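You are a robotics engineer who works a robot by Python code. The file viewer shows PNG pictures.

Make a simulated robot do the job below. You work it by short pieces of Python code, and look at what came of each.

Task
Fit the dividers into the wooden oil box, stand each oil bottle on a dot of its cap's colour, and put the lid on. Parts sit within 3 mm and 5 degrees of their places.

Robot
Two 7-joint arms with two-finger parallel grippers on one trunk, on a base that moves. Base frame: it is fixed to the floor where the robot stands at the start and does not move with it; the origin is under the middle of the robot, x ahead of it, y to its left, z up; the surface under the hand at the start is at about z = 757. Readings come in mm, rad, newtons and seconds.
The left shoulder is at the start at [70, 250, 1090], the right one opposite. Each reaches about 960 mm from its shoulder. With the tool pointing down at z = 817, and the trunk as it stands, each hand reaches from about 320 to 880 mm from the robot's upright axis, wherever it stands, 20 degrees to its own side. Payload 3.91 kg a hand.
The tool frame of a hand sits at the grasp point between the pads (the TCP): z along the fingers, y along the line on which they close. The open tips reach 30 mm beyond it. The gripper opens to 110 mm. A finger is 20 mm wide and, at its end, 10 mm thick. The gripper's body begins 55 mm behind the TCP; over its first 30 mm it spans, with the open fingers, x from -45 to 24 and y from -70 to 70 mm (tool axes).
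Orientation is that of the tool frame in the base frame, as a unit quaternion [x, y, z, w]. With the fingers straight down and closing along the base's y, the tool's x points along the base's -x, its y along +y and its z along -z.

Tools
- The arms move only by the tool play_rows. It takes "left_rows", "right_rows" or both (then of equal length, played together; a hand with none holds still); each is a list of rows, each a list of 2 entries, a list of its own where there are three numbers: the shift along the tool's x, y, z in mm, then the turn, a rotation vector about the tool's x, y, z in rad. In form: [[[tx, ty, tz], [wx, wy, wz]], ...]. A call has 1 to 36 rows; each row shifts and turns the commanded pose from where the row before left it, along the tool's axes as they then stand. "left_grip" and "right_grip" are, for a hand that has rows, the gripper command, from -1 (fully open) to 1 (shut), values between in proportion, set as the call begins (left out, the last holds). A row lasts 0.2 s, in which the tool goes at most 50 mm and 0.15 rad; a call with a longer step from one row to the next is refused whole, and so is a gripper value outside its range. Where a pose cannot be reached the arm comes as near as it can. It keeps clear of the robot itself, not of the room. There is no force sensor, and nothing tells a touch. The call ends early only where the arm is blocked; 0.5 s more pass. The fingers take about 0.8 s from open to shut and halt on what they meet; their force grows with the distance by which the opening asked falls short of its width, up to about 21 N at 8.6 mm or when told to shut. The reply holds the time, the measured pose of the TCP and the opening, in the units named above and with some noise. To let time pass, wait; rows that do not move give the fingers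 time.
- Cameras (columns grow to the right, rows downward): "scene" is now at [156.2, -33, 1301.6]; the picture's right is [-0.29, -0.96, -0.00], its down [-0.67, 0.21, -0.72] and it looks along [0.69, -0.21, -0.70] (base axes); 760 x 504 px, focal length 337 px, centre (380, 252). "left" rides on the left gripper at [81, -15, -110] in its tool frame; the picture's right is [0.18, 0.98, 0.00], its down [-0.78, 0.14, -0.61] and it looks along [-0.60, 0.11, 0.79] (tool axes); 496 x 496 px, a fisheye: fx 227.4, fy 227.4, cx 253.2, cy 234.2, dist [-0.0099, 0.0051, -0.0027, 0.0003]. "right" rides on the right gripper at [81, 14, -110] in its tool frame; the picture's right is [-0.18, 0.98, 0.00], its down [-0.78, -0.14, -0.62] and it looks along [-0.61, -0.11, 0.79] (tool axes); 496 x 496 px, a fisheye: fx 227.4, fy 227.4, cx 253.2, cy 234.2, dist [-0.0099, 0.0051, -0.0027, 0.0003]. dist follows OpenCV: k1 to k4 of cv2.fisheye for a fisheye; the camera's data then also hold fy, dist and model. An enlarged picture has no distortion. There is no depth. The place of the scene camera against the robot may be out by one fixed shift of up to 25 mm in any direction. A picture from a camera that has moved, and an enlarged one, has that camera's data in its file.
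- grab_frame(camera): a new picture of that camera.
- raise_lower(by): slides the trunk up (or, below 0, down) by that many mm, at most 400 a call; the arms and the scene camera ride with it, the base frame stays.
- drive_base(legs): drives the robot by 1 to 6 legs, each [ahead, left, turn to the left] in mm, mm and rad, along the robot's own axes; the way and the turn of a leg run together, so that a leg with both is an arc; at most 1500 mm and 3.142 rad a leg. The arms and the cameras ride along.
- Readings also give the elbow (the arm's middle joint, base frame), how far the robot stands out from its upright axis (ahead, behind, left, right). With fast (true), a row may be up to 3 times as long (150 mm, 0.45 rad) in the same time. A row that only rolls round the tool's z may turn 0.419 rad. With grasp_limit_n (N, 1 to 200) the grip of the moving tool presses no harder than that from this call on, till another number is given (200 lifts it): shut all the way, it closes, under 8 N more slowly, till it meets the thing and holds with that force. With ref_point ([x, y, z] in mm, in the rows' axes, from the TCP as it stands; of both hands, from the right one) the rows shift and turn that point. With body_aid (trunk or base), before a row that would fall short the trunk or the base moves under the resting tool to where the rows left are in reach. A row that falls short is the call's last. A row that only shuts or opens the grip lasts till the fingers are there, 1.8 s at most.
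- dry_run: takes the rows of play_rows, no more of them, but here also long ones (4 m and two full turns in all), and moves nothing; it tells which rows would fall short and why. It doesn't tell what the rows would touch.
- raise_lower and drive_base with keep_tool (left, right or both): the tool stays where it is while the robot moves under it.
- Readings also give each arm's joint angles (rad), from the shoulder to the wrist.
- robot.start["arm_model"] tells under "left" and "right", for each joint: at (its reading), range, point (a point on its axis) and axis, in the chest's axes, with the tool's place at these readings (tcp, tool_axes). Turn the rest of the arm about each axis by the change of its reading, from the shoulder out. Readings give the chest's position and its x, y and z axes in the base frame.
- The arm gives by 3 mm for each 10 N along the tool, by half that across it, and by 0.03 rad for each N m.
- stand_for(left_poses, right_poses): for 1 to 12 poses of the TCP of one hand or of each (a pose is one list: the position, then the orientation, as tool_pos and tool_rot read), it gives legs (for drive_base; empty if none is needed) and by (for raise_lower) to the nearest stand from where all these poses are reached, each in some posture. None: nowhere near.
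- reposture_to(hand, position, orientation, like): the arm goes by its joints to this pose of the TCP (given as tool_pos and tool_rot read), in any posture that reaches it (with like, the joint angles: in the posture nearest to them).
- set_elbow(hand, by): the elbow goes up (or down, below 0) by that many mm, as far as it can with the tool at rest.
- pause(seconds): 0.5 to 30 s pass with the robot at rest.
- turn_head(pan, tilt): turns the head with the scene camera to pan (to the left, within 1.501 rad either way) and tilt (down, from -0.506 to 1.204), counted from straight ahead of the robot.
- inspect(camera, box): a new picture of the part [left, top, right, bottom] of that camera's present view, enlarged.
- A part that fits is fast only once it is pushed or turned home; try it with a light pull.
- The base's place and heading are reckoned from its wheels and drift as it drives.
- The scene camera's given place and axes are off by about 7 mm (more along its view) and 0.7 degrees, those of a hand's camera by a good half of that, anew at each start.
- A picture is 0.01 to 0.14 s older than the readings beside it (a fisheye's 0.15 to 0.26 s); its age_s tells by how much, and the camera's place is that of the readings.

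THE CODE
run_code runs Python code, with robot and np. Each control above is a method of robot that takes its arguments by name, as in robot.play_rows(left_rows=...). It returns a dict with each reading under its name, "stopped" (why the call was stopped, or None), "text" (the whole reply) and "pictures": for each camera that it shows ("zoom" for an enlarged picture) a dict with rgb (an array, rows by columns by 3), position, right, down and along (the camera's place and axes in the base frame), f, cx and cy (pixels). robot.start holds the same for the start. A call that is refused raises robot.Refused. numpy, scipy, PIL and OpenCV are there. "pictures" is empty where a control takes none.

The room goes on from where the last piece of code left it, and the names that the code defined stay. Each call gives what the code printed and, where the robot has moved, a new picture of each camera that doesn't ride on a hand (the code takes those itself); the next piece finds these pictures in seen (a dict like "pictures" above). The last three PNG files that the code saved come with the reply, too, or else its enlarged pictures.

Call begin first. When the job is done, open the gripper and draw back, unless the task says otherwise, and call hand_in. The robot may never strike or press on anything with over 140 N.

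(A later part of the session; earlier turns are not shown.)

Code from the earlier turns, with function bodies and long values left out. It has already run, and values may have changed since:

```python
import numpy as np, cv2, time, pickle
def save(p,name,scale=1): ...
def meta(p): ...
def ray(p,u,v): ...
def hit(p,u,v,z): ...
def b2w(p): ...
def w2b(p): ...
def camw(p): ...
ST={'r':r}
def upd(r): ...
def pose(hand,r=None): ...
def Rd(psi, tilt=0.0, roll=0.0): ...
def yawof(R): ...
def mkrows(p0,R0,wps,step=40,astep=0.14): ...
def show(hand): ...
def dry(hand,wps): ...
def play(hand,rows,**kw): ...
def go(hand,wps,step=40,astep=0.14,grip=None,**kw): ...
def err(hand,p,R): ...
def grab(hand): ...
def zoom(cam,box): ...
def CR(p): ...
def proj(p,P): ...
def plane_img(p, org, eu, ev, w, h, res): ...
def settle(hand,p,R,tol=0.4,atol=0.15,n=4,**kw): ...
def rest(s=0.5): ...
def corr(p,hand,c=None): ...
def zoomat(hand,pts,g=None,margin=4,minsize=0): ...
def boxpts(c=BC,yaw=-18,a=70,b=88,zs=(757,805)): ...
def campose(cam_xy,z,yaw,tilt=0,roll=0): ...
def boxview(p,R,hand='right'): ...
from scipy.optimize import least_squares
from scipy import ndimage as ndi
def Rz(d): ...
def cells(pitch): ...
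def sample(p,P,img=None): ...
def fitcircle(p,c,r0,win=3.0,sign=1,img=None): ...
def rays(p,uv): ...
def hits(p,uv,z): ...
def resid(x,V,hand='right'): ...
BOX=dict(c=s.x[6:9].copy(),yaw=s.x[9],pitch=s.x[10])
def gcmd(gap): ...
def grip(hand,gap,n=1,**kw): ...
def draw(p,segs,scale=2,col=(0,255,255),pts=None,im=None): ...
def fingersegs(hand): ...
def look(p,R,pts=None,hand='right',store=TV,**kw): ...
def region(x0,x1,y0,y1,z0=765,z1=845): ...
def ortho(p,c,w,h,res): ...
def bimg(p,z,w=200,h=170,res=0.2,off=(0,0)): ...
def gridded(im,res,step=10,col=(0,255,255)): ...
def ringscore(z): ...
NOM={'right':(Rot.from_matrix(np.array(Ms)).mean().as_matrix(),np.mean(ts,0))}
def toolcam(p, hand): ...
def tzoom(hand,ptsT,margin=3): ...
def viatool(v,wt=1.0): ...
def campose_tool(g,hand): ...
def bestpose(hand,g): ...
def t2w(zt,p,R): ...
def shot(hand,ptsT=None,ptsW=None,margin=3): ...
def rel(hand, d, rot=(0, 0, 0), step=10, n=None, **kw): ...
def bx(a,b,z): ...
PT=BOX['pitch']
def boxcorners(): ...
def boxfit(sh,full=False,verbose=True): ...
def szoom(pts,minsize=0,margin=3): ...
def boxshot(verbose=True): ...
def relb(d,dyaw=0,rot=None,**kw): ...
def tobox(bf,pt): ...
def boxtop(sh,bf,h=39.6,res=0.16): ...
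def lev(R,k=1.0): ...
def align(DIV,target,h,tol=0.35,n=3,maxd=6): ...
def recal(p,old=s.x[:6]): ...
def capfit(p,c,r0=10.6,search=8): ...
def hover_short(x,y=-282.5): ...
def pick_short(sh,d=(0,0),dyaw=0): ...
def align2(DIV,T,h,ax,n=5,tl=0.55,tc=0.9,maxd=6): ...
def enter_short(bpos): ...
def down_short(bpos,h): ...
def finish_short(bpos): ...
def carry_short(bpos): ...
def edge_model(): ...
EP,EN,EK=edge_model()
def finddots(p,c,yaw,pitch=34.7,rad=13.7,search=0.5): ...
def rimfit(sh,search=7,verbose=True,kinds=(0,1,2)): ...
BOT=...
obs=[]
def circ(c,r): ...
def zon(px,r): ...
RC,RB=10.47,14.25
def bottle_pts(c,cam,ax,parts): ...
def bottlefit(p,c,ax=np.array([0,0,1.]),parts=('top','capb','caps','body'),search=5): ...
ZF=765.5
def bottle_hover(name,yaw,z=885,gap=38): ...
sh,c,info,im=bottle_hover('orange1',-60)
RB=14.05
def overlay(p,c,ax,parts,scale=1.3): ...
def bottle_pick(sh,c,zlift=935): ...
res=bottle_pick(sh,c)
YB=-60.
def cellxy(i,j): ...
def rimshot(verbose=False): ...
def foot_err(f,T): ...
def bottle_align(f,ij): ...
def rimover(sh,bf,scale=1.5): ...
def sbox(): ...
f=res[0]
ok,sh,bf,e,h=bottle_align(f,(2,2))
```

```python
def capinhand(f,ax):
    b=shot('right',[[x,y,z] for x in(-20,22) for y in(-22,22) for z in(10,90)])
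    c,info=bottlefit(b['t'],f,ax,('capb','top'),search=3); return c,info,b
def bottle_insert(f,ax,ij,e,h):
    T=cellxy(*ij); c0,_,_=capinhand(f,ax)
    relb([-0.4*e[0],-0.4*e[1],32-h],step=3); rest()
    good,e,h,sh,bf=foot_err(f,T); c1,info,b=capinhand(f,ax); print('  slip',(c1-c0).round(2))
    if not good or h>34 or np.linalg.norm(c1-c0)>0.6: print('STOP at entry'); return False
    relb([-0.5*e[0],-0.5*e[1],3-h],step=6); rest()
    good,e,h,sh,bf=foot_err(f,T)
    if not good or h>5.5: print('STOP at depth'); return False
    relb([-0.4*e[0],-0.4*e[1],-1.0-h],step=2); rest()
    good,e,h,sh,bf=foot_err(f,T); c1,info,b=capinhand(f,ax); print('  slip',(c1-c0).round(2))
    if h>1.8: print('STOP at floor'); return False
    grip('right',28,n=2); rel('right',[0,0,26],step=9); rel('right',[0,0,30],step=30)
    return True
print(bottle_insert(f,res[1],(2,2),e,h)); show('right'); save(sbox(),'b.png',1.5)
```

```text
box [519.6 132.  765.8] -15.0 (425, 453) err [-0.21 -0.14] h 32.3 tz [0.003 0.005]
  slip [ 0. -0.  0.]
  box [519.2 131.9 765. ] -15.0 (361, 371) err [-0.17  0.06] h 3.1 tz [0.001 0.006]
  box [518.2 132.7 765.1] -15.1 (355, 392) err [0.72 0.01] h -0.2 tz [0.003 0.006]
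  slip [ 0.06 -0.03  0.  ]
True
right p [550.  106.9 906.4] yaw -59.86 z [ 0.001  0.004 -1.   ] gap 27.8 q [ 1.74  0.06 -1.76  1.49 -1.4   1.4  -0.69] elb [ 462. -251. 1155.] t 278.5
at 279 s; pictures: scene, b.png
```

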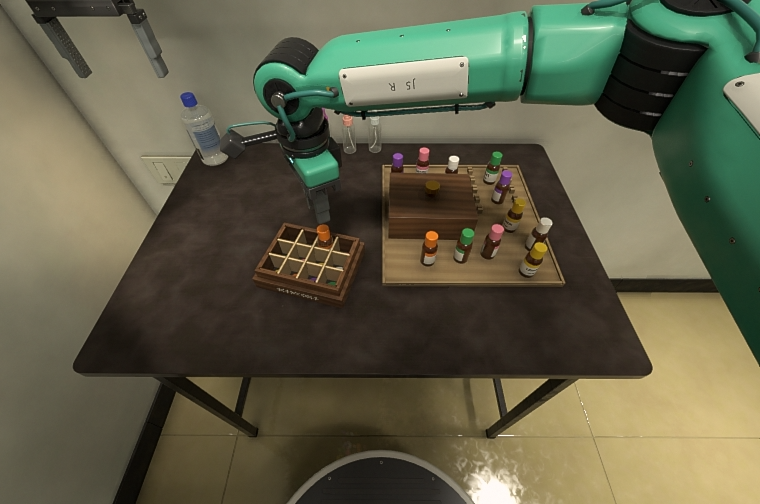

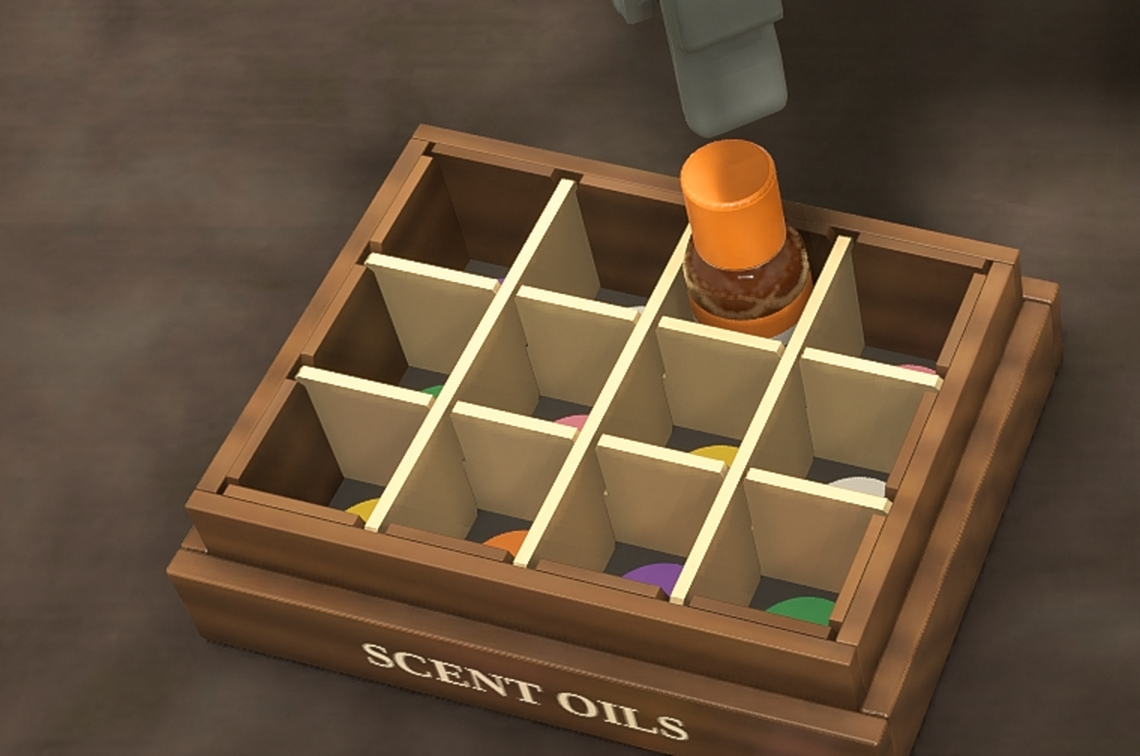

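```python
DONE={'orange1':(2,2)}
def do_bottle(name,ij,yaw=-60):
    p,R=pose('right'); xy=BOT[name]
    go('right',[([p[0],p[1],max(p[2],920)],R),([*xy,925],Rd(yaw))],grip=gcmd(34),astep=0.149)
    sh,c,info,im=bottle_hover(name,yaw,gap=34); ims=[im]
    def out(): 
        save(np.hstack([cv2.resize(i,(560,560)) for i in ims]),name+'.png'); save(sbox(),'b.png',1.2)
    if np.linalg.norm(c[:2]-xy)>4.5 or info.get(0,(0,))[0]+info.get(1,(0,))[0]<36: print('bad hover'); out(); return False
    res=bottle_pick(sh,c)
    if res is None: print('bad grip'); out(); return False
    f,ax,info,im=res; ims.append(im); ST['held']=(f,ax)
    if abs(f[0])>2.9 or abs(f[1])>1.2: print('bad in-hand'); out(); return False
    ok,sh,bf,e,h=bottle_align(f,ij); ST['al']=(e,h)
    if not ok: ims.append(rimover(sh,bf)); out(); return False
    ok=bottle_insert(f,ax,ij,e,h); out()
    if ok: DONE[name]=ij
    return ok
print(do_bottle('pink1',(2,3)))
```

```text
pink1 at [ 550.2 -202.7  765.5] {0: (28, 0.14), 1: (30, 0.06), 2: (5, 0.15), 3: (22, -0.12)} tool [ 551.  -201.5  885.7] [ 0.002 -0.005 -1.   ]
gap 19.7 tool [ 550.8 -200.8  851.8] [-0.     0.002 -1.   ]
in hand [-1.34 -0.41 86.34] {1: (18, 0.12), 3: (20, -0.0), 4: (22, -0.03)} gap 19.7
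  box [518.4 132.6 764.6] -15.0 (457, 463) err [-0.27 -0.99] h 81.6 tz [-0.001 -0.003]
  box [518.8 133.  765.6] -15.2 (217, 241) err [1.65 0.34] h 44.4 tz [ 0.001 -0.003]
  box [519.9 132.4 765.6] -15.0 (218, 254) err [ 0.28 -0.19] h 44.2 tz [ 0.001 -0.003]
  box [519.2 132.  765.2] -15.1 (226, 277) err [ 0.57 -0.6 ] h 31.2 tz [ 0.    -0.004]
  slip [-0.04  0.02  0.  ]
  box [518.6 132.6 765.6] -15.1 (264, 338) err [-0.82 -0.63] h 4.3 tz [-0.001 -0.004]
  box [518.8 131.8 765.1] -15.1 (284, 336) err [-0.79 -0.42] h 0.2 tz [ 0.001 -0.003]
  slip [-0.1  -0.03  0.  ]
True
at 302 s; pictures: scene, pink1.png, b.png
```

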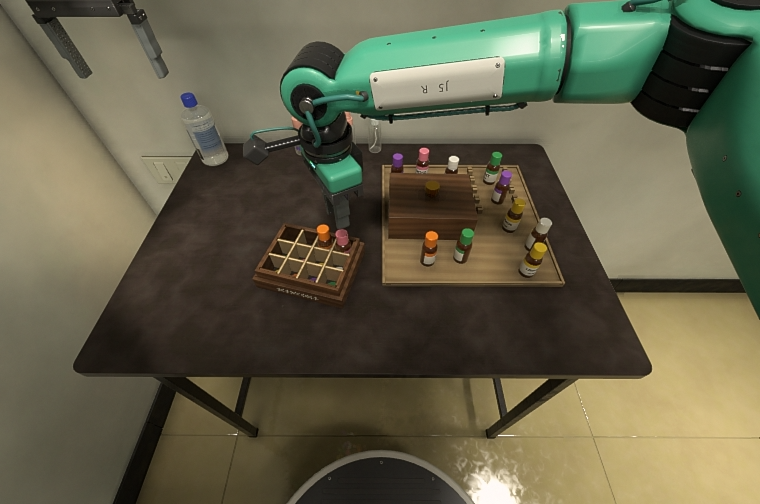

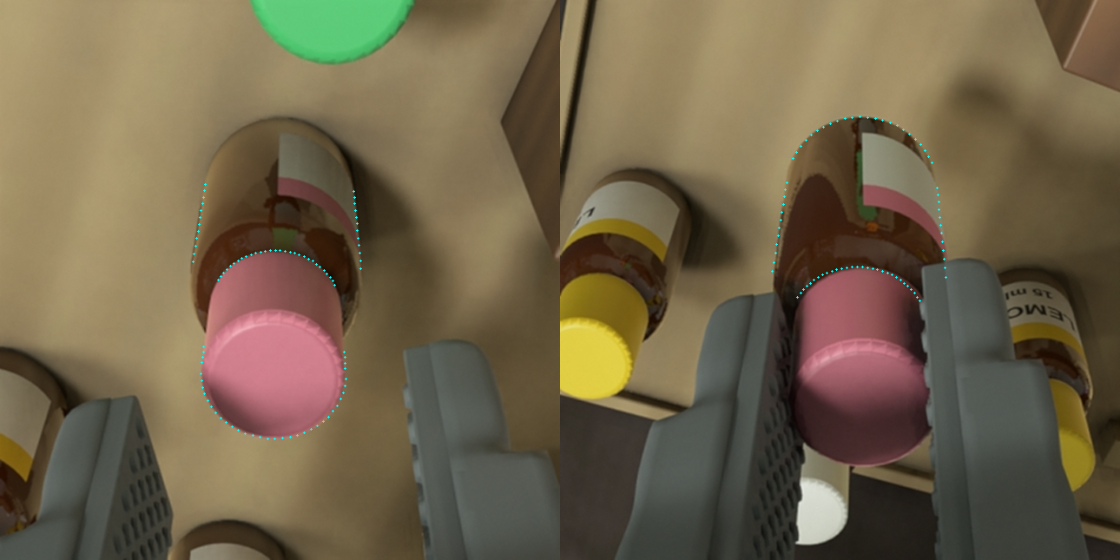

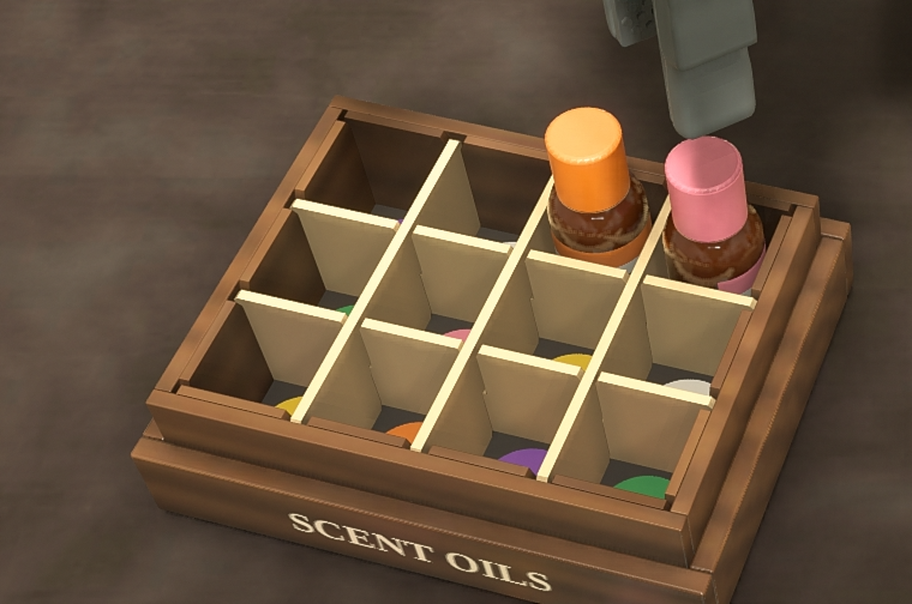

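```python
def rimshot(verbose=False):
    p,R=pose('right'); M,t=NOM['right']; cam=p+R@t; al=R@M[:,2]
    Pw=BOX['c']+EP@Rz(BOX['yaw']).T; d=Pw-cam; d/=np.linalg.norm(d,axis=1,keepdims=True)
    sh=shot('right',ptsW=Pw[d@al>np.cos(np.radians(42))],margin=6); return sh,rimfit(sh,verbose=verbose)
print(do_bottle('white1',(1,3)))
```

```text
white1 at [ 567.  -293.6  765.5] {0: (30, -0.05), 1: (30, -0.05), 2: (7, 0.08), 3: (20, -0.02)} tool [ 566.1 -293.   884.7] [ 0.006  0.006 -1.   ]
gap 20.0 tool [ 566.8 -293.3  853.5] [ 0.003 -0.004 -1.   ]
in hand [-0.65  0.88 87.97] {1: (30, 0.17), 3: (19, -0.06), 4: (24, -0.11)} gap 20.0
  box [518.8 132.5 764.9] -14.9 (524, 441) err [-0.72  0.75] h 86.2 tz [0.    0.006]
  box [518.7 132.5 765.6] -15.0 (493, 421) err [-0.65 -1.52] h 44.7 tz [-0.001  0.006]
  box [518.9 131.8 765.5] -15.0 (496, 420) err [ 0.01 -0.38] h 43.6 tz [-0.001  0.006]
  box [519.5 132.1 764.4] -15.1 (492, 446) err [0.08 0.92] h 32.6 tz [-0.001  0.007]
  slip [-0.04  0.02  0.  ]
  box [519.9 132.2 765.1] -15.1 (480, 425) err [ 0.28 -0.72] h 3.6 tz [0.001 0.007]
  box [518.8 131.8 764.9] -15.1 (481, 396) err [ 0.24 -0.72] h 0.1 tz [-0.     0.003]
  slip [-0.07 -0.06  0.  ]
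True
at 326 s; pictures: scene, white1.png, b.png
```

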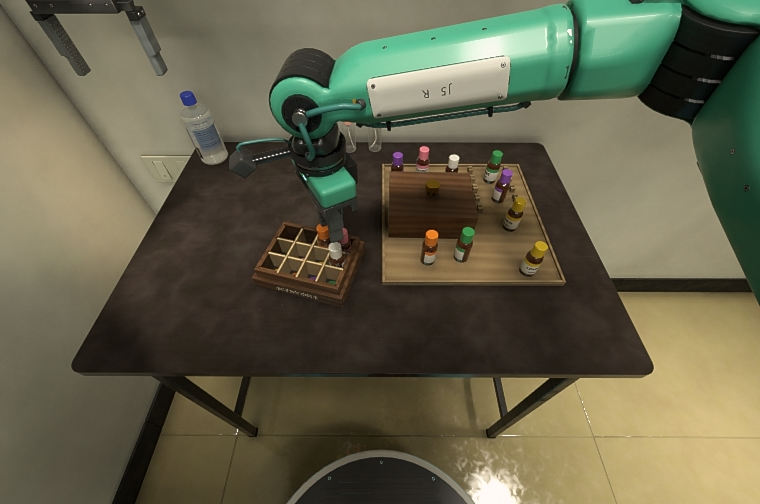

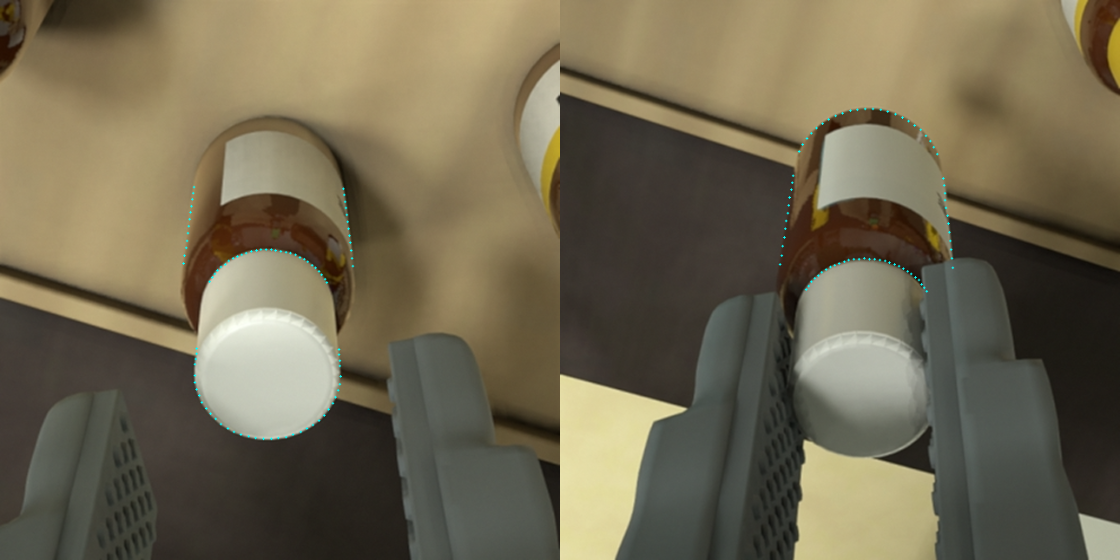

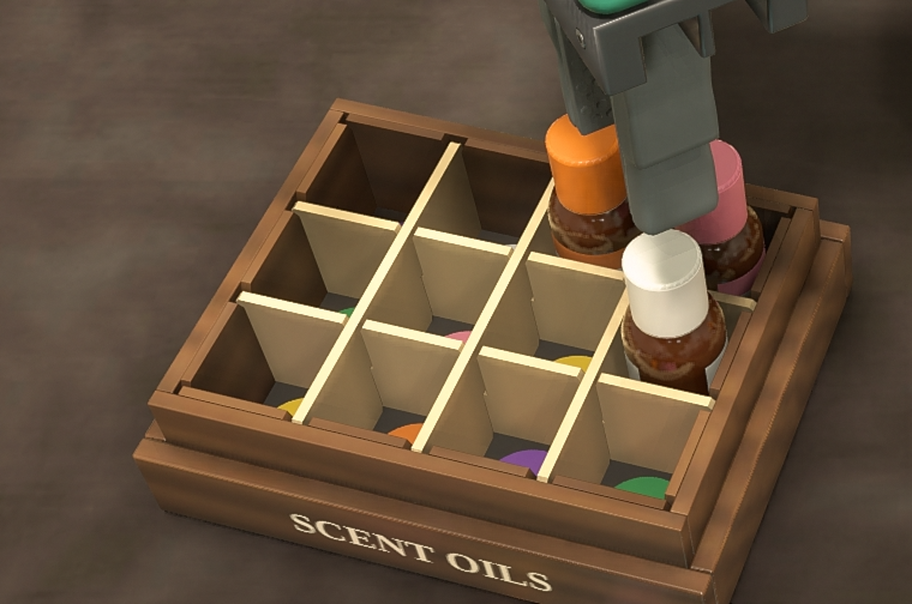

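```python
LV=[]
p,R=pose('right'); go('right',[([p[0],p[1],940],R)])
for cam,yaw in [((655,-100),-90),((560,-100),-60),((655,10),-90),((750,-110),-180),((655,-200),-180)]:
    p,R=campose(cam,945,yaw,10); go('right',[(p,R)],grip=gcmd(110),astep=0.149); rest()
    LV.append(shot('right',ptsW=region(585,730,-10,-190,765,850)))
def lidimg(sh,z,res=0.3): return gridded(ortho(sh['w'],[655,-98,z],200,170,res),res)
save(np.vstack([np.hstack([lidimg(LV[i],830) for i in(0,1)]),np.hstack([lidimg(LV[i],830) for i in(2,3)])]),'a.png')
print([v['w']['position'] for v in LV])
zs=szoom(region(585,730,-10,-190,765,850),minsize=126); save(zs,'b.png',1.5)
```

```text
[array([ 660.543,  -98.45 , 1071.634]), array([ 562.973,  -95.585, 1072.534]), array([ 660.347,   13.215, 1075.033]), array([ 749.985, -116.026, 1073.383]), array([ 656.236, -205.609, 1070.8  ])]
at 338 s; pictures: scene, a.png, b.png
```

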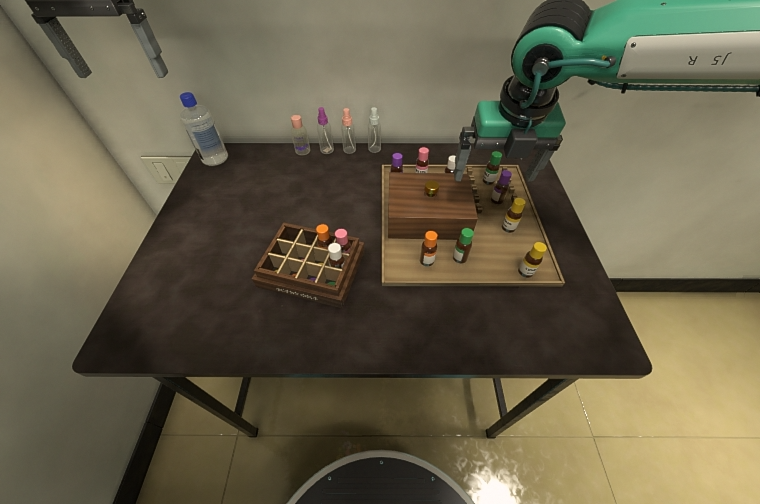

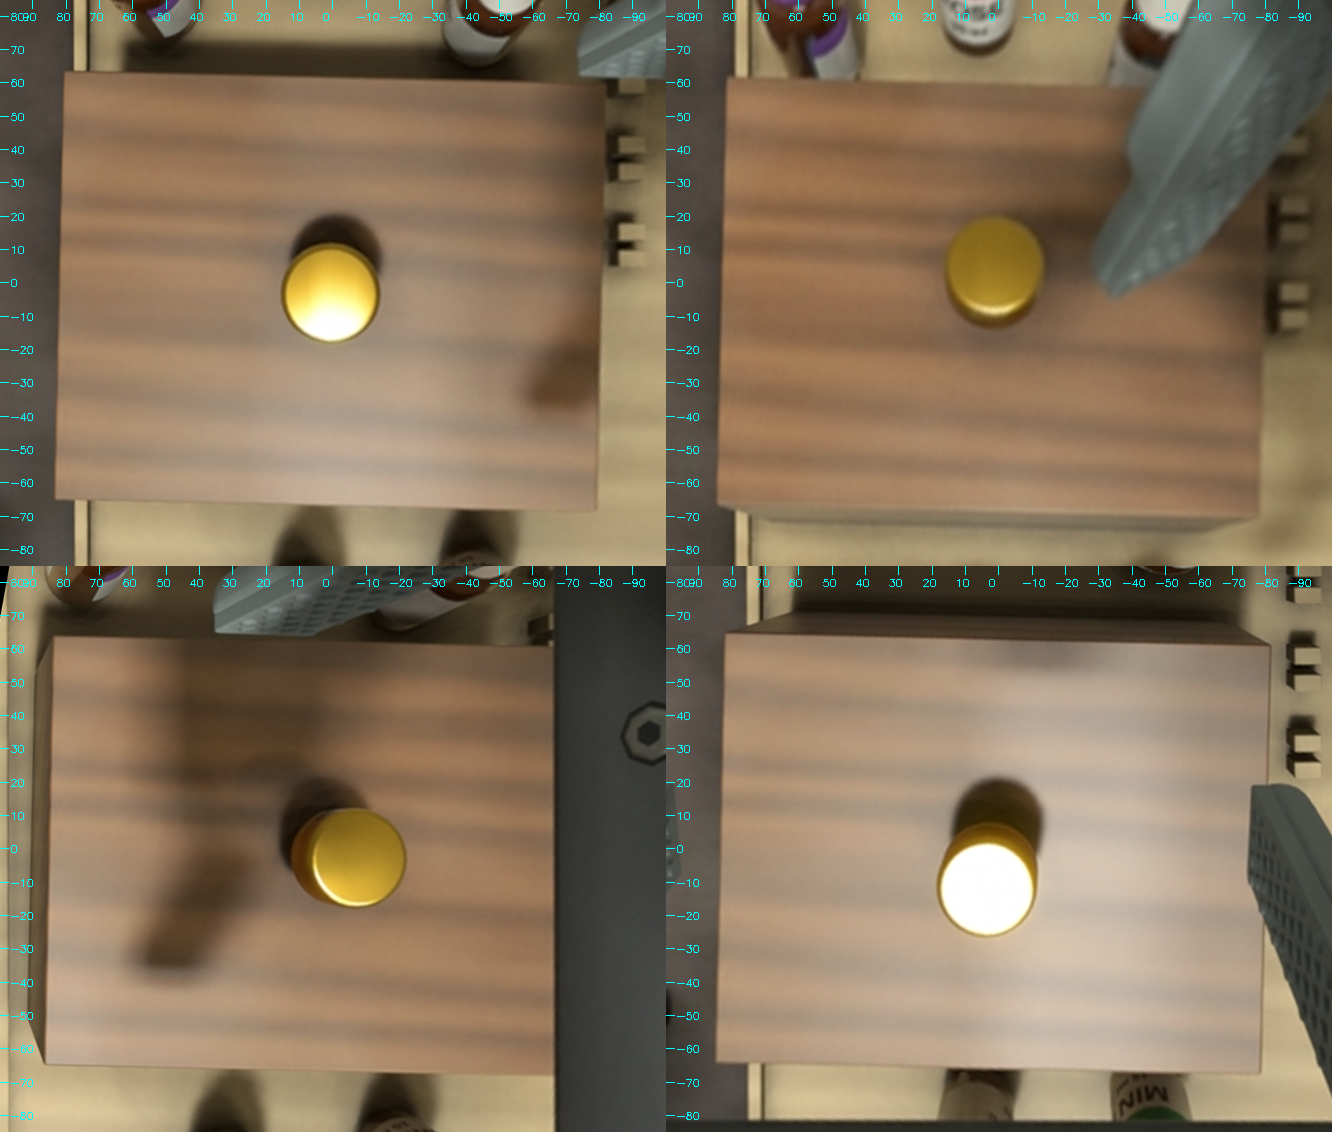

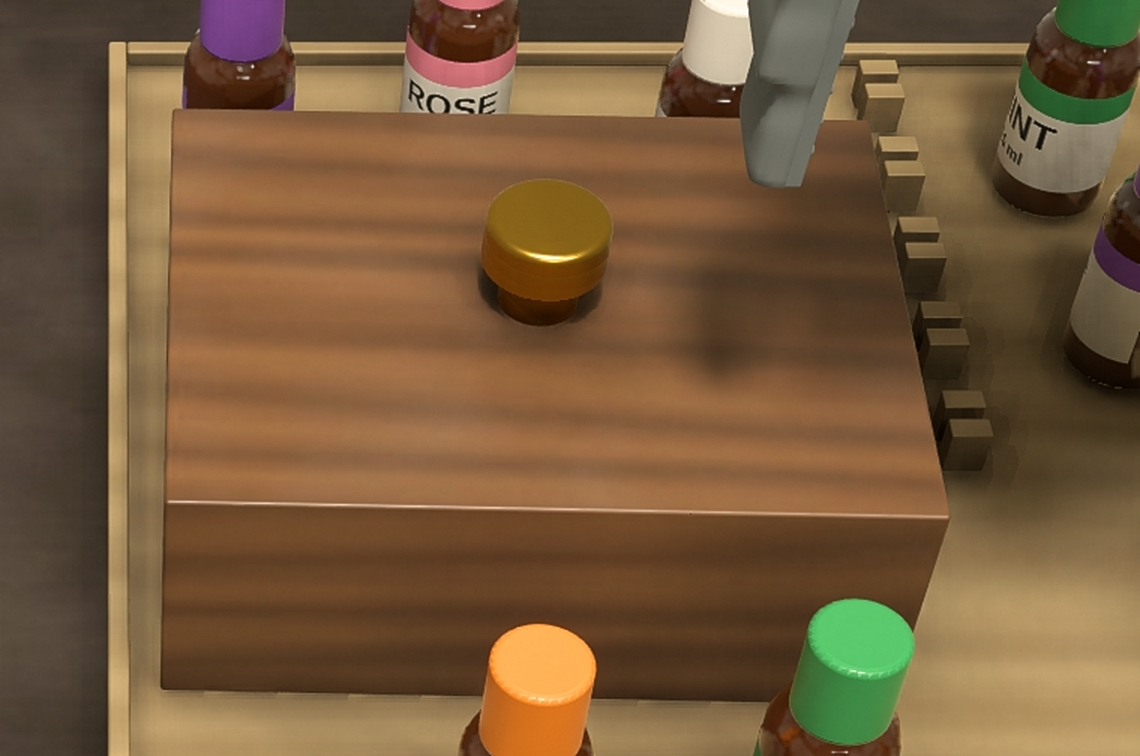

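```python
go('right',[([700,-160,940],Rd(-90))],grip=gcmd(34),astep=0.149)
print(do_bottle('white2',(2,1),yaw=-10))
```

```text
white2 at [ 750.5 -152.3  765.5] {0: (30, 0.05), 1: (30, 0.04), 2: (8, 0.07), 3: (20, 0.21)} tool [ 749.2 -152.6  883.6] [ 0.003 -0.002 -1.   ]
gap 19.9 tool [ 751.8 -151.1  853.9] [ 0.001 -0.003 -1.   ]
in hand [ 0.36 -0.13 88.43] {1: (30, 0.08), 3: (19, 0.02), 4: (23, -0.05)} gap 19.9
  box [519.1 132.4 765.6] -15.0 (428, 408) err [0.02 3.27] h 84.4 tz [0.    0.008]
  box [519.8 132.3 766. ] -15.0 (381, 384) err [ 0.01 -1.12] h 44.4 tz [0.    0.008]
  box [519.6 132.2 765.9] -15.0 (382, 384) err [ 0.2  -1.09] h 44.4 tz [0.    0.008]
  box [520.  131.9 765.1] -15.0 (399, 411) err [-0.1  -0.18] h 44.1 tz [0.001 0.008]
  box [519.3 132.9 766. ] -15.1 (383, 414) err [1.24 0.06] h 31.6 tz [0.001 0.008]
  slip [-0.   -0.03  0.  ]
  box [519.8 132.4 765.9] -15.0 (384, 371) err [-0.18  0.35] h 3.7 tz [0.001 0.01 ]
  box [519.4 132.7 765.8] -15.1 (387, 393) err [-0.03  0.09] h -0.0 tz [0.002 0.01 ]
  slip [ 0.05 -0.01  0.  ]
True
at 364 s; pictures: scene, white2.png, b.png
```

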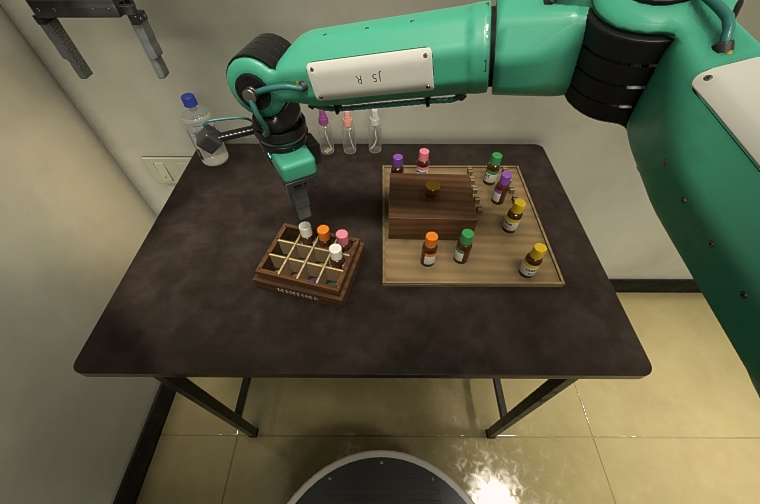

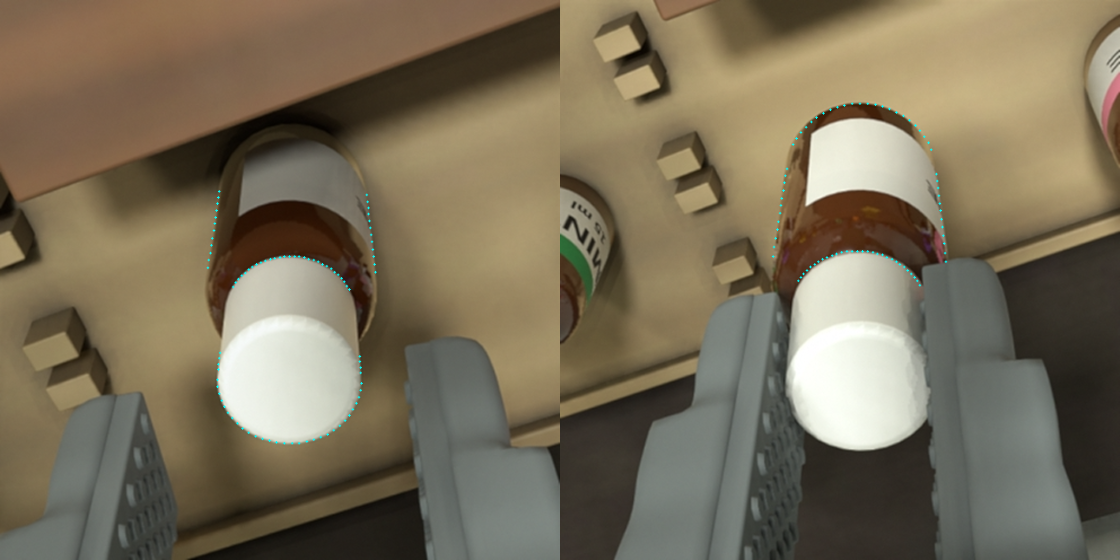

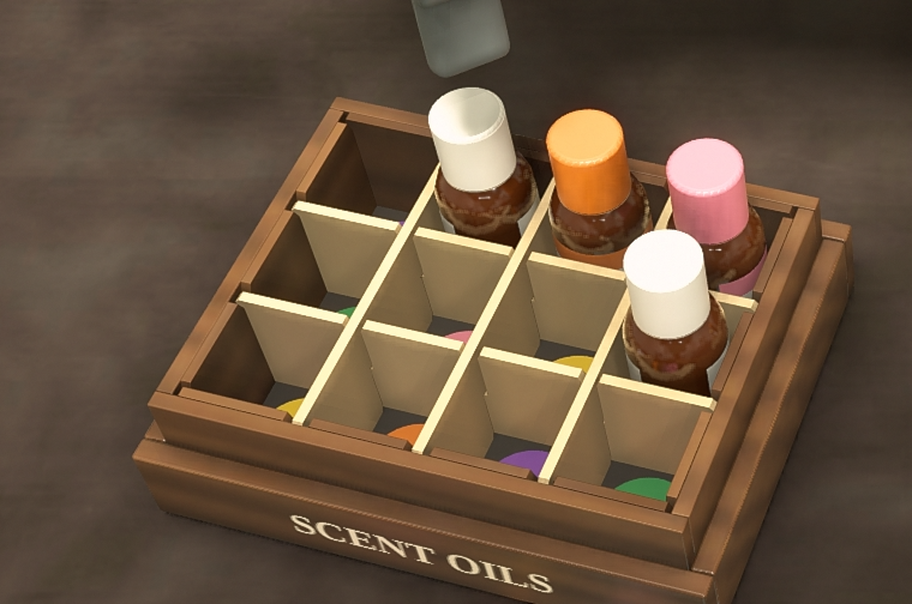

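```python
print(do_bottle('purple2',(2,0),yaw=-10))
```

```text
purple2 at [760.  -32.1 765.5] {0: (30, 0.05), 1: (30, 0.03), 2: (8, 0.08), 3: (17, -0.12)} tool [757.4 -32.7 885. ] [ 0.004 -0.002 -1.   ]
gap 19.8 tool [760.2 -32.3 851.7] [ 0.002 -0.004 -1.   ]
in hand [ 0.36  0.18 86.22] {1: (28, 0.06), 3: (23, -0.09), 4: (21, -0.09)} gap 19.8
  box [519.5 132.8 765.9] -14.9 (387, 385) err [0.13 1.4 ] h 84.0 tz [0.003 0.006]
  box [519.7 132.4 765.2] -15.0 (407, 344) err [-0.97  0.03] h 44.5 tz [0.004 0.004]
  box [519.8 133.1 765.6] -15.0 (348, 356) err [-0.54 -0.98] h 43.3 tz [0.004 0.005]
  box [519.3 132.5 765.8] -14.9 (417, 368) err [-0.76  0.06] h 44.2 tz [0.003 0.005]
  box [519.2 133.  765.2] -15.0 (371, 374) err [0.26 0.28] h 42.8 tz [0.003 0.005]
  box [519.6 132.3 764.8] -15.0 (360, 365) err [ 0.59 -0.37] h 32.0 tz [0.003 0.007]
  slip [-0.02  0.02  0.  ]
  box [520.2 131.6 764.7] -14.9 (382, 354) err [-0.37 -0.2 ] h 3.3 tz [0.002 0.006]
  box [518.9 132.6 765.3] -14.9 (363, 348) err [-0.18 -0.82] h 0.1 tz [0.004 0.003]
  slip [-0.07 -0.05  0.  ]
True
at 388 s; pictures: scene, purple2.png, b.png
```

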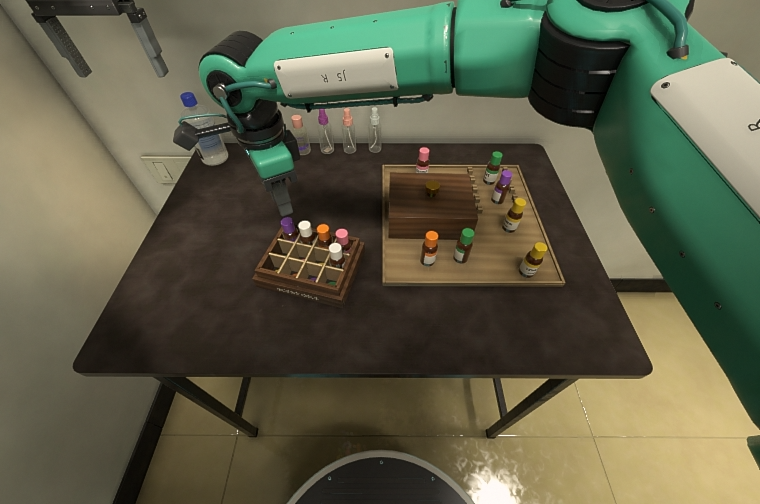

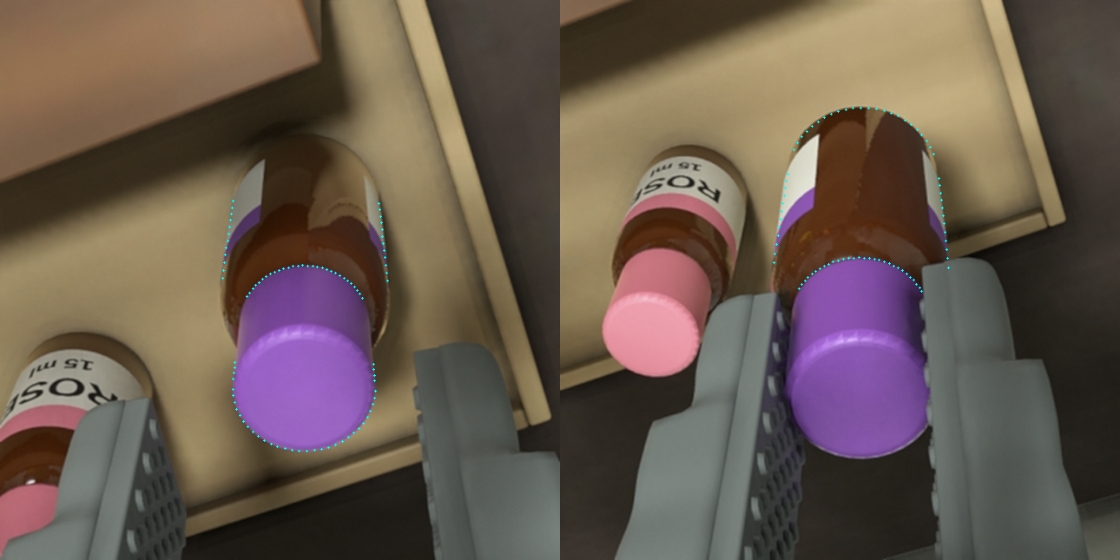

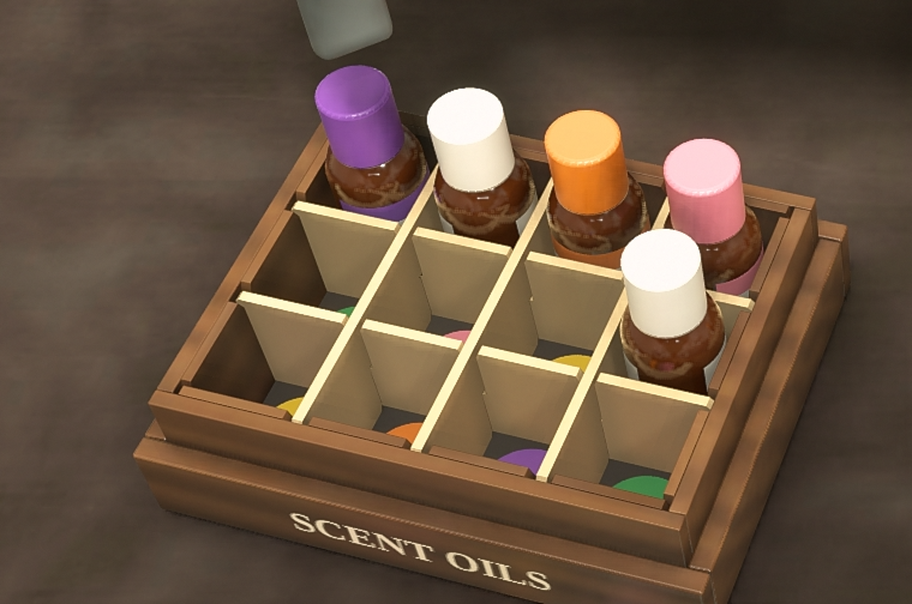

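```python
print(do_bottle('lemon2',(1,2),yaw=-90))
```

```text
lemon2 at [ 618.3 -260.   765.5] {0: (30, 0.05), 1: (30, 0.05), 2: (7, 0.23), 3: (21, -0.05)} tool [ 618.7 -258.6  884.6] [ 0.003  0.001 -1.   ]
gap 19.8 tool [ 618.3 -261.3  851.8] [ 0.003  0.001 -1.   ]
in hand [ 0.78  0.16 86.29] {1: (29, -0.06), 3: (19, 0.2), 4: (22, 0.06)} gap 19.8
  box [519.5 133.2 766. ] -15.0 (411, 382) err [-0.12  0.2 ] h 82.7 tz [-0.003 -0.006]
  box [519.6 131.9 765.1] -14.9 (377, 371) err [ 0.48 -0.03] h 44.9 tz [-0.003 -0.005]
  box [519.4 132.  764.9] -14.9 (376, 373) err [ 0.71 -0.39] h 32.1 tz [-0.004 -0.006]
  slip [-0.09  0.08  0.  ]
  box [519.6 132.2 764.5] -15.0 (367, 362) err [-0.53 -0.18] h 4.5 tz [-0.003 -0.005]
  box [518.4 132.7 764.3] -14.9 (366, 369) err [-0.84  0.59] h 0.9 tz [-0.002 -0.004]
  slip [-0.1   0.05  0.  ]
True
at 411 s; pictures: scene, lemon2.png, b.png
```

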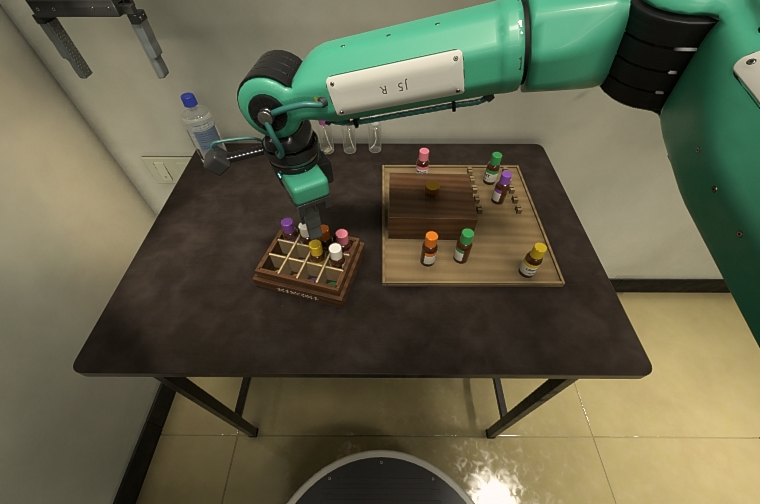

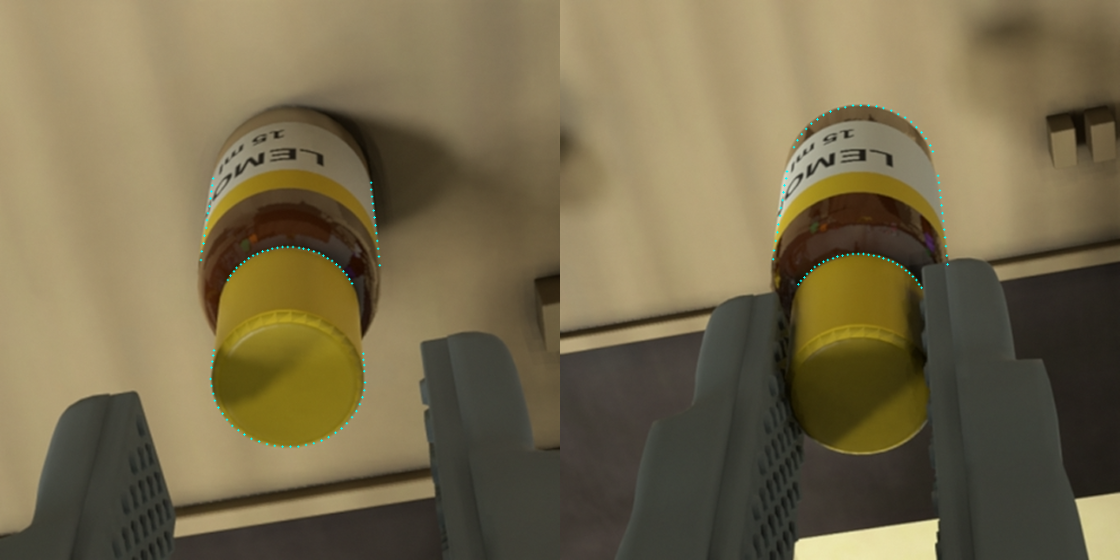

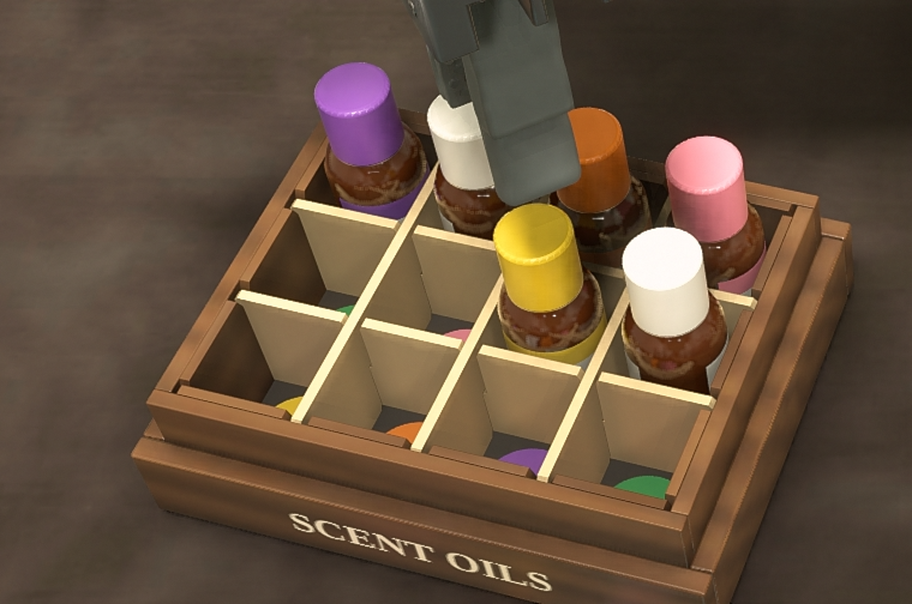

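```python
print(do_bottle('green1',(0,3),yaw=-60))
```

```text
green1 at [ 540.3 -149.8  765.5] {0: (29, 0.08), 1: (30, 0.04), 2: (4, 0.47), 3: (20, 0.06)} tool [ 538.2 -151.4  885.2] [-0.003 -0.001 -1.   ]
gap 19.7 tool [ 541.  -148.3  851.4] [-0.006 -0.002 -1.   ]
in hand [-0.93  0.56 85.87] {1: (29, 0.05), 3: (17, 0.3), 4: (23, -0.1)} gap 19.7
  box [519.3 132.9 765.2] -15.0 (361, 387) err [ 0.13 -2.75] h 82.4 tz [ 0.003 -0.004]
  box [519.  132.6 764.1] -15.0 (330, 302) err [0.37 0.41] h 43.7 tz [ 0.001 -0.006]
  box [518.9 132.3 764.1] -15.0 (337, 319) err [0.04 1.04] h 31.9 tz [ 0.003 -0.004]
  slip [-0.   -0.03  0.  ]
  box [518.6 133.7 765.3] -15.1 (335, 283) err [0.28 0.18] h 3.6 tz [ 0.002 -0.004]
  box [519.4 132.9 764.9] -15.1 (332, 302) err [0.2 0. ] h 0.5 tz [ 0.003 -0.008]
  slip [0.03 0.06 0.  ]
True
at 434 s; pictures: scene, green1.png, b.png
```

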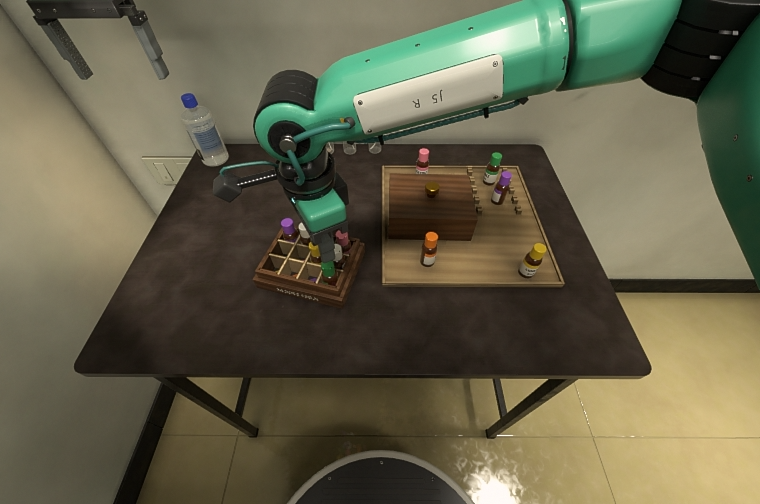

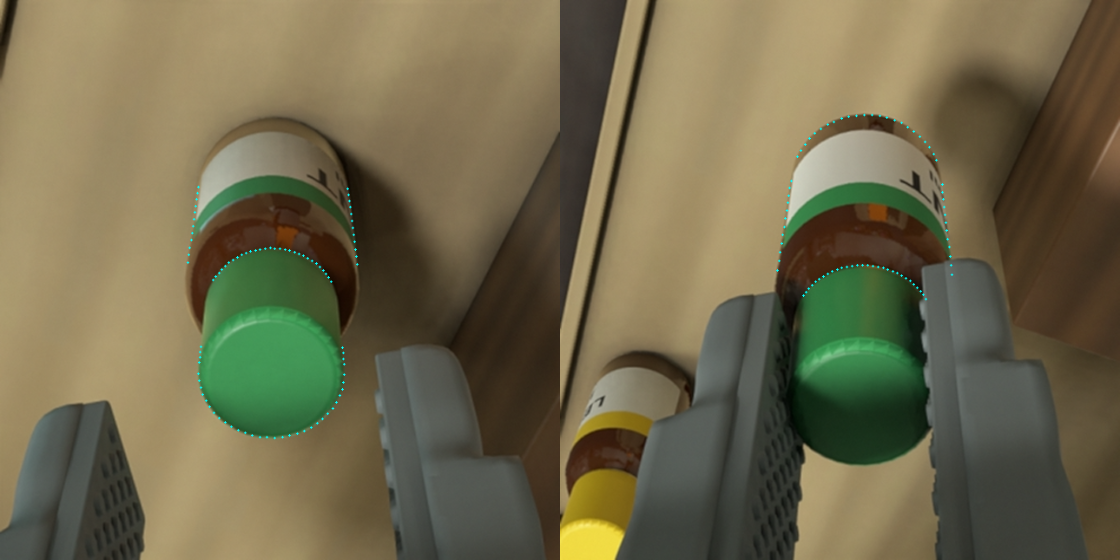

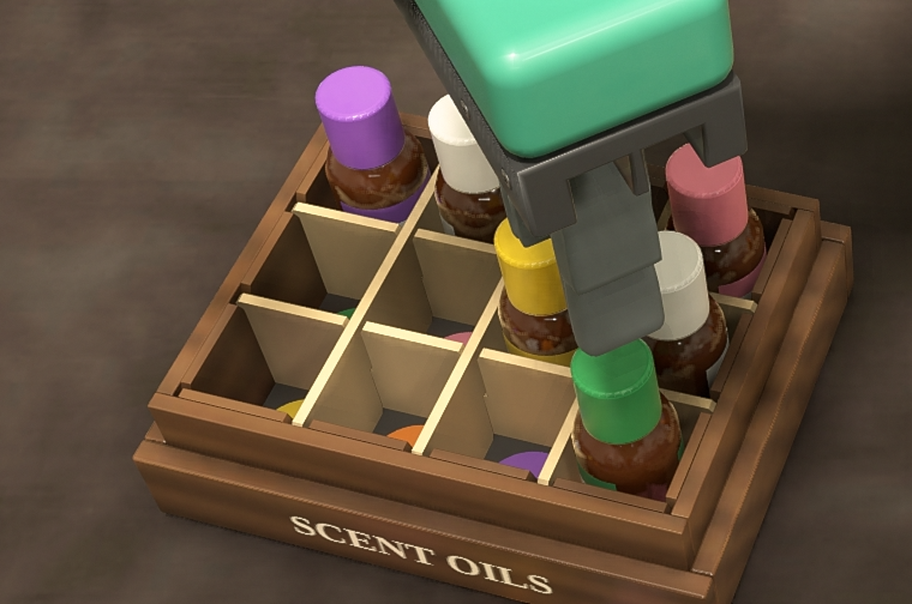

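```python
BOT['pink2']=(780,-91.3); print(do_bottle('pink2',(1,1),yaw=-30))
```

```text
pink2 at [780.9 -90.9 765.5] {0: (29, -0.01), 1: (30, 0.0), 2: (8, 0.03), 3: (20, -0.13)} tool [780.6 -92.8 883.8] [-0.002 -0.002 -1.   ]
gap 19.9 tool [781.7 -91.6 852.2] [-0.002 -0.003 -1.   ]
in hand [ 0.87  0.35 86.69] {1: (29, 0.05), 3: (20, -0.07), 4: (21, -0.09)} gap 19.9
  box [519.7 132.8 765. ] -15.0 (370, 306) err [-0.63 -0.01] h 82.7 tz [0.004 0.   ]
  box [519.1 132.8 764.4] -14.9 (360, 275) err [1.05 1.07] h 43.8 tz [0.003 0.001]
  box [518.7 132.7 765.9] -15.0 (361, 262) err [0.1  0.09] h 43.2 tz [ 0.004 -0.001]
  box [519.8 133.5 765.2] -15.0 (361, 282) err [-0.46 -0.56] h 32.3 tz [0.003 0.   ]
  slip [-0.01  0.1   0.  ]
  box [519.1 132.1 764.7] -15.1 (329, 255) err [-0.41 -0.5 ] h 2.5 tz [ 0.004 -0.001]
  box [519.1 132.3 764.5] -15.0 (339, 251) err [-0.39 -0.58] h 0.7 tz [ 0.003 -0.   ]
  slip [0.02 0.09 0.  ]
True
at 457 s; pictures: scene, pink2.png, b.png
```

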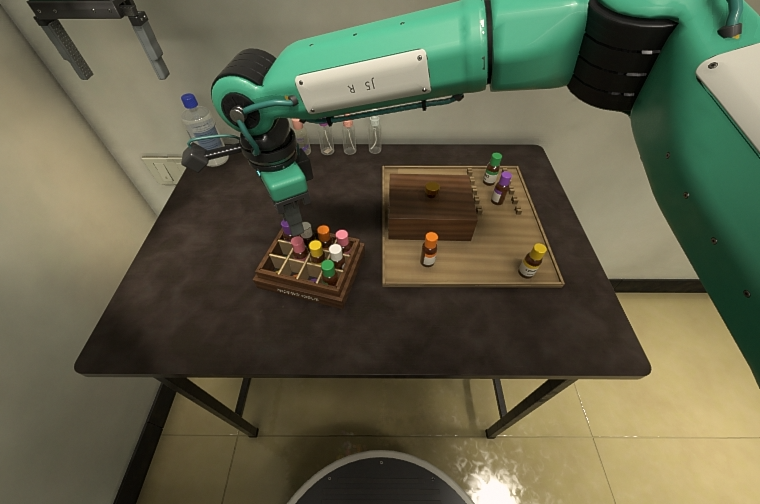

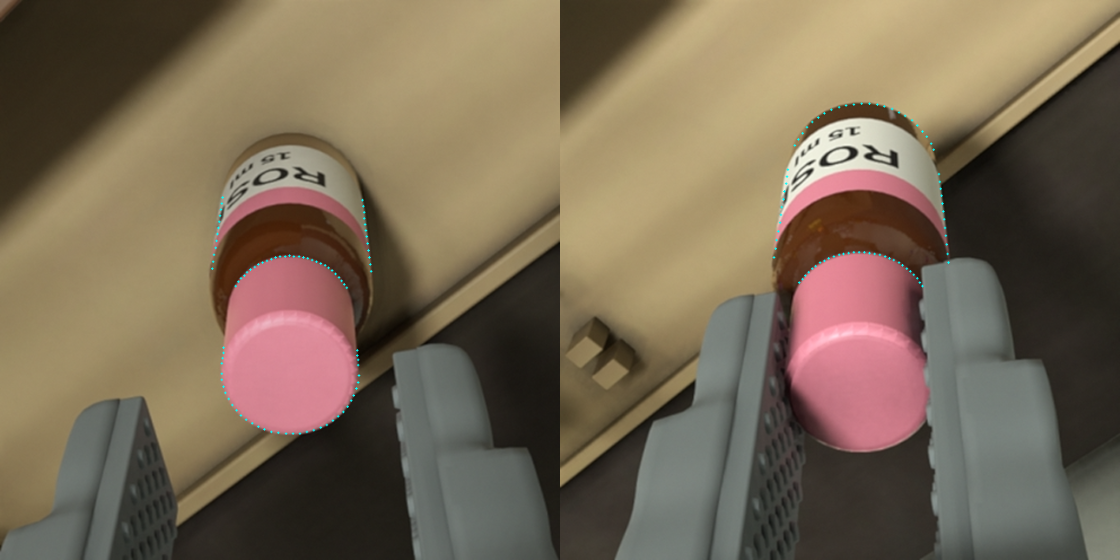

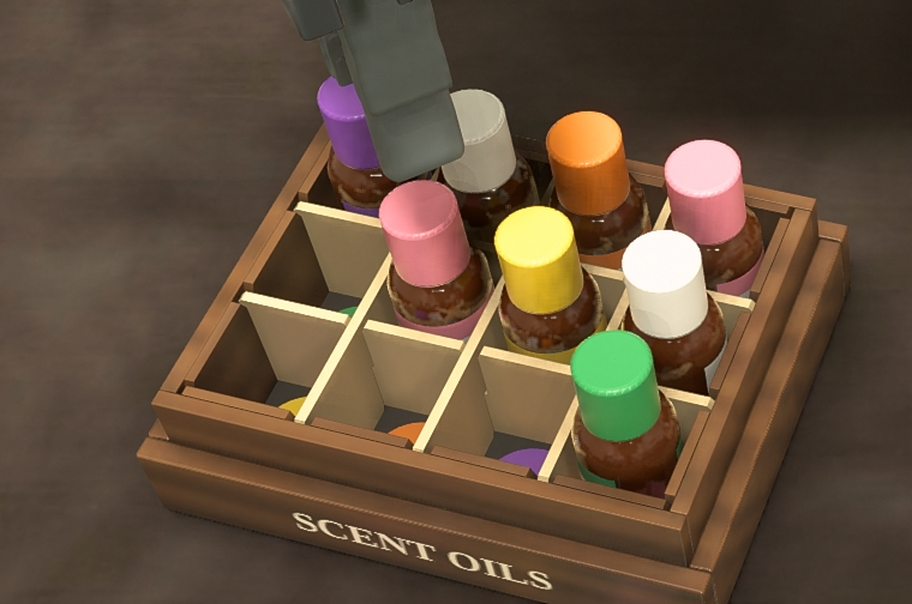

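```python
print(do_bottle('purple1',(0,2),yaw=-60))
```

```text
purple1 at [ 702.5 -254.3  765.5] {0: (30, 0.05), 1: (30, 0.0), 2: (6, 0.15), 3: (15, -0.0)} tool [ 702.8 -253.7  884.4] [-0.001  0.001 -1.   ]
gap 19.6 tool [ 703.4 -254.8  853.6] [-0.002  0.002 -1.   ]
in hand [ 0.54  0.19 88.07] {1: (29, 0.04), 3: (20, 0.2), 4: (15, 0.01)} gap 19.6
  box [518.8 132.8 765.6] -15.1 (296, 320) err [ 0.46 -2.28] h 83.0 tz [-0.002  0.   ]
  box [518.9 132.5 764.5] -15.0 (279, 308) err [0.03 0.27] h 45.8 tz [-0.002  0.001]
  box [519.1 132.3 764.6] -15.0 (272, 324) err [-0.03  0.67] h 31.8 tz [-0.001 -0.   ]
  slip [ 0.04 -0.07  0.  ]
  box [519.2 132.2 764.9] -15.0 (253, 276) err [ 0.6  -0.28] h 3.0 tz [-0.001  0.001]
  box [519.  133.  764.2] -15.1 (251, 266) err [0.38 0.33] h 0.8 tz [-0.    -0.002]
  slip [-0.1   0.02  0.  ]
True
at 481 s; pictures: scene, purple1.png, b.png
```

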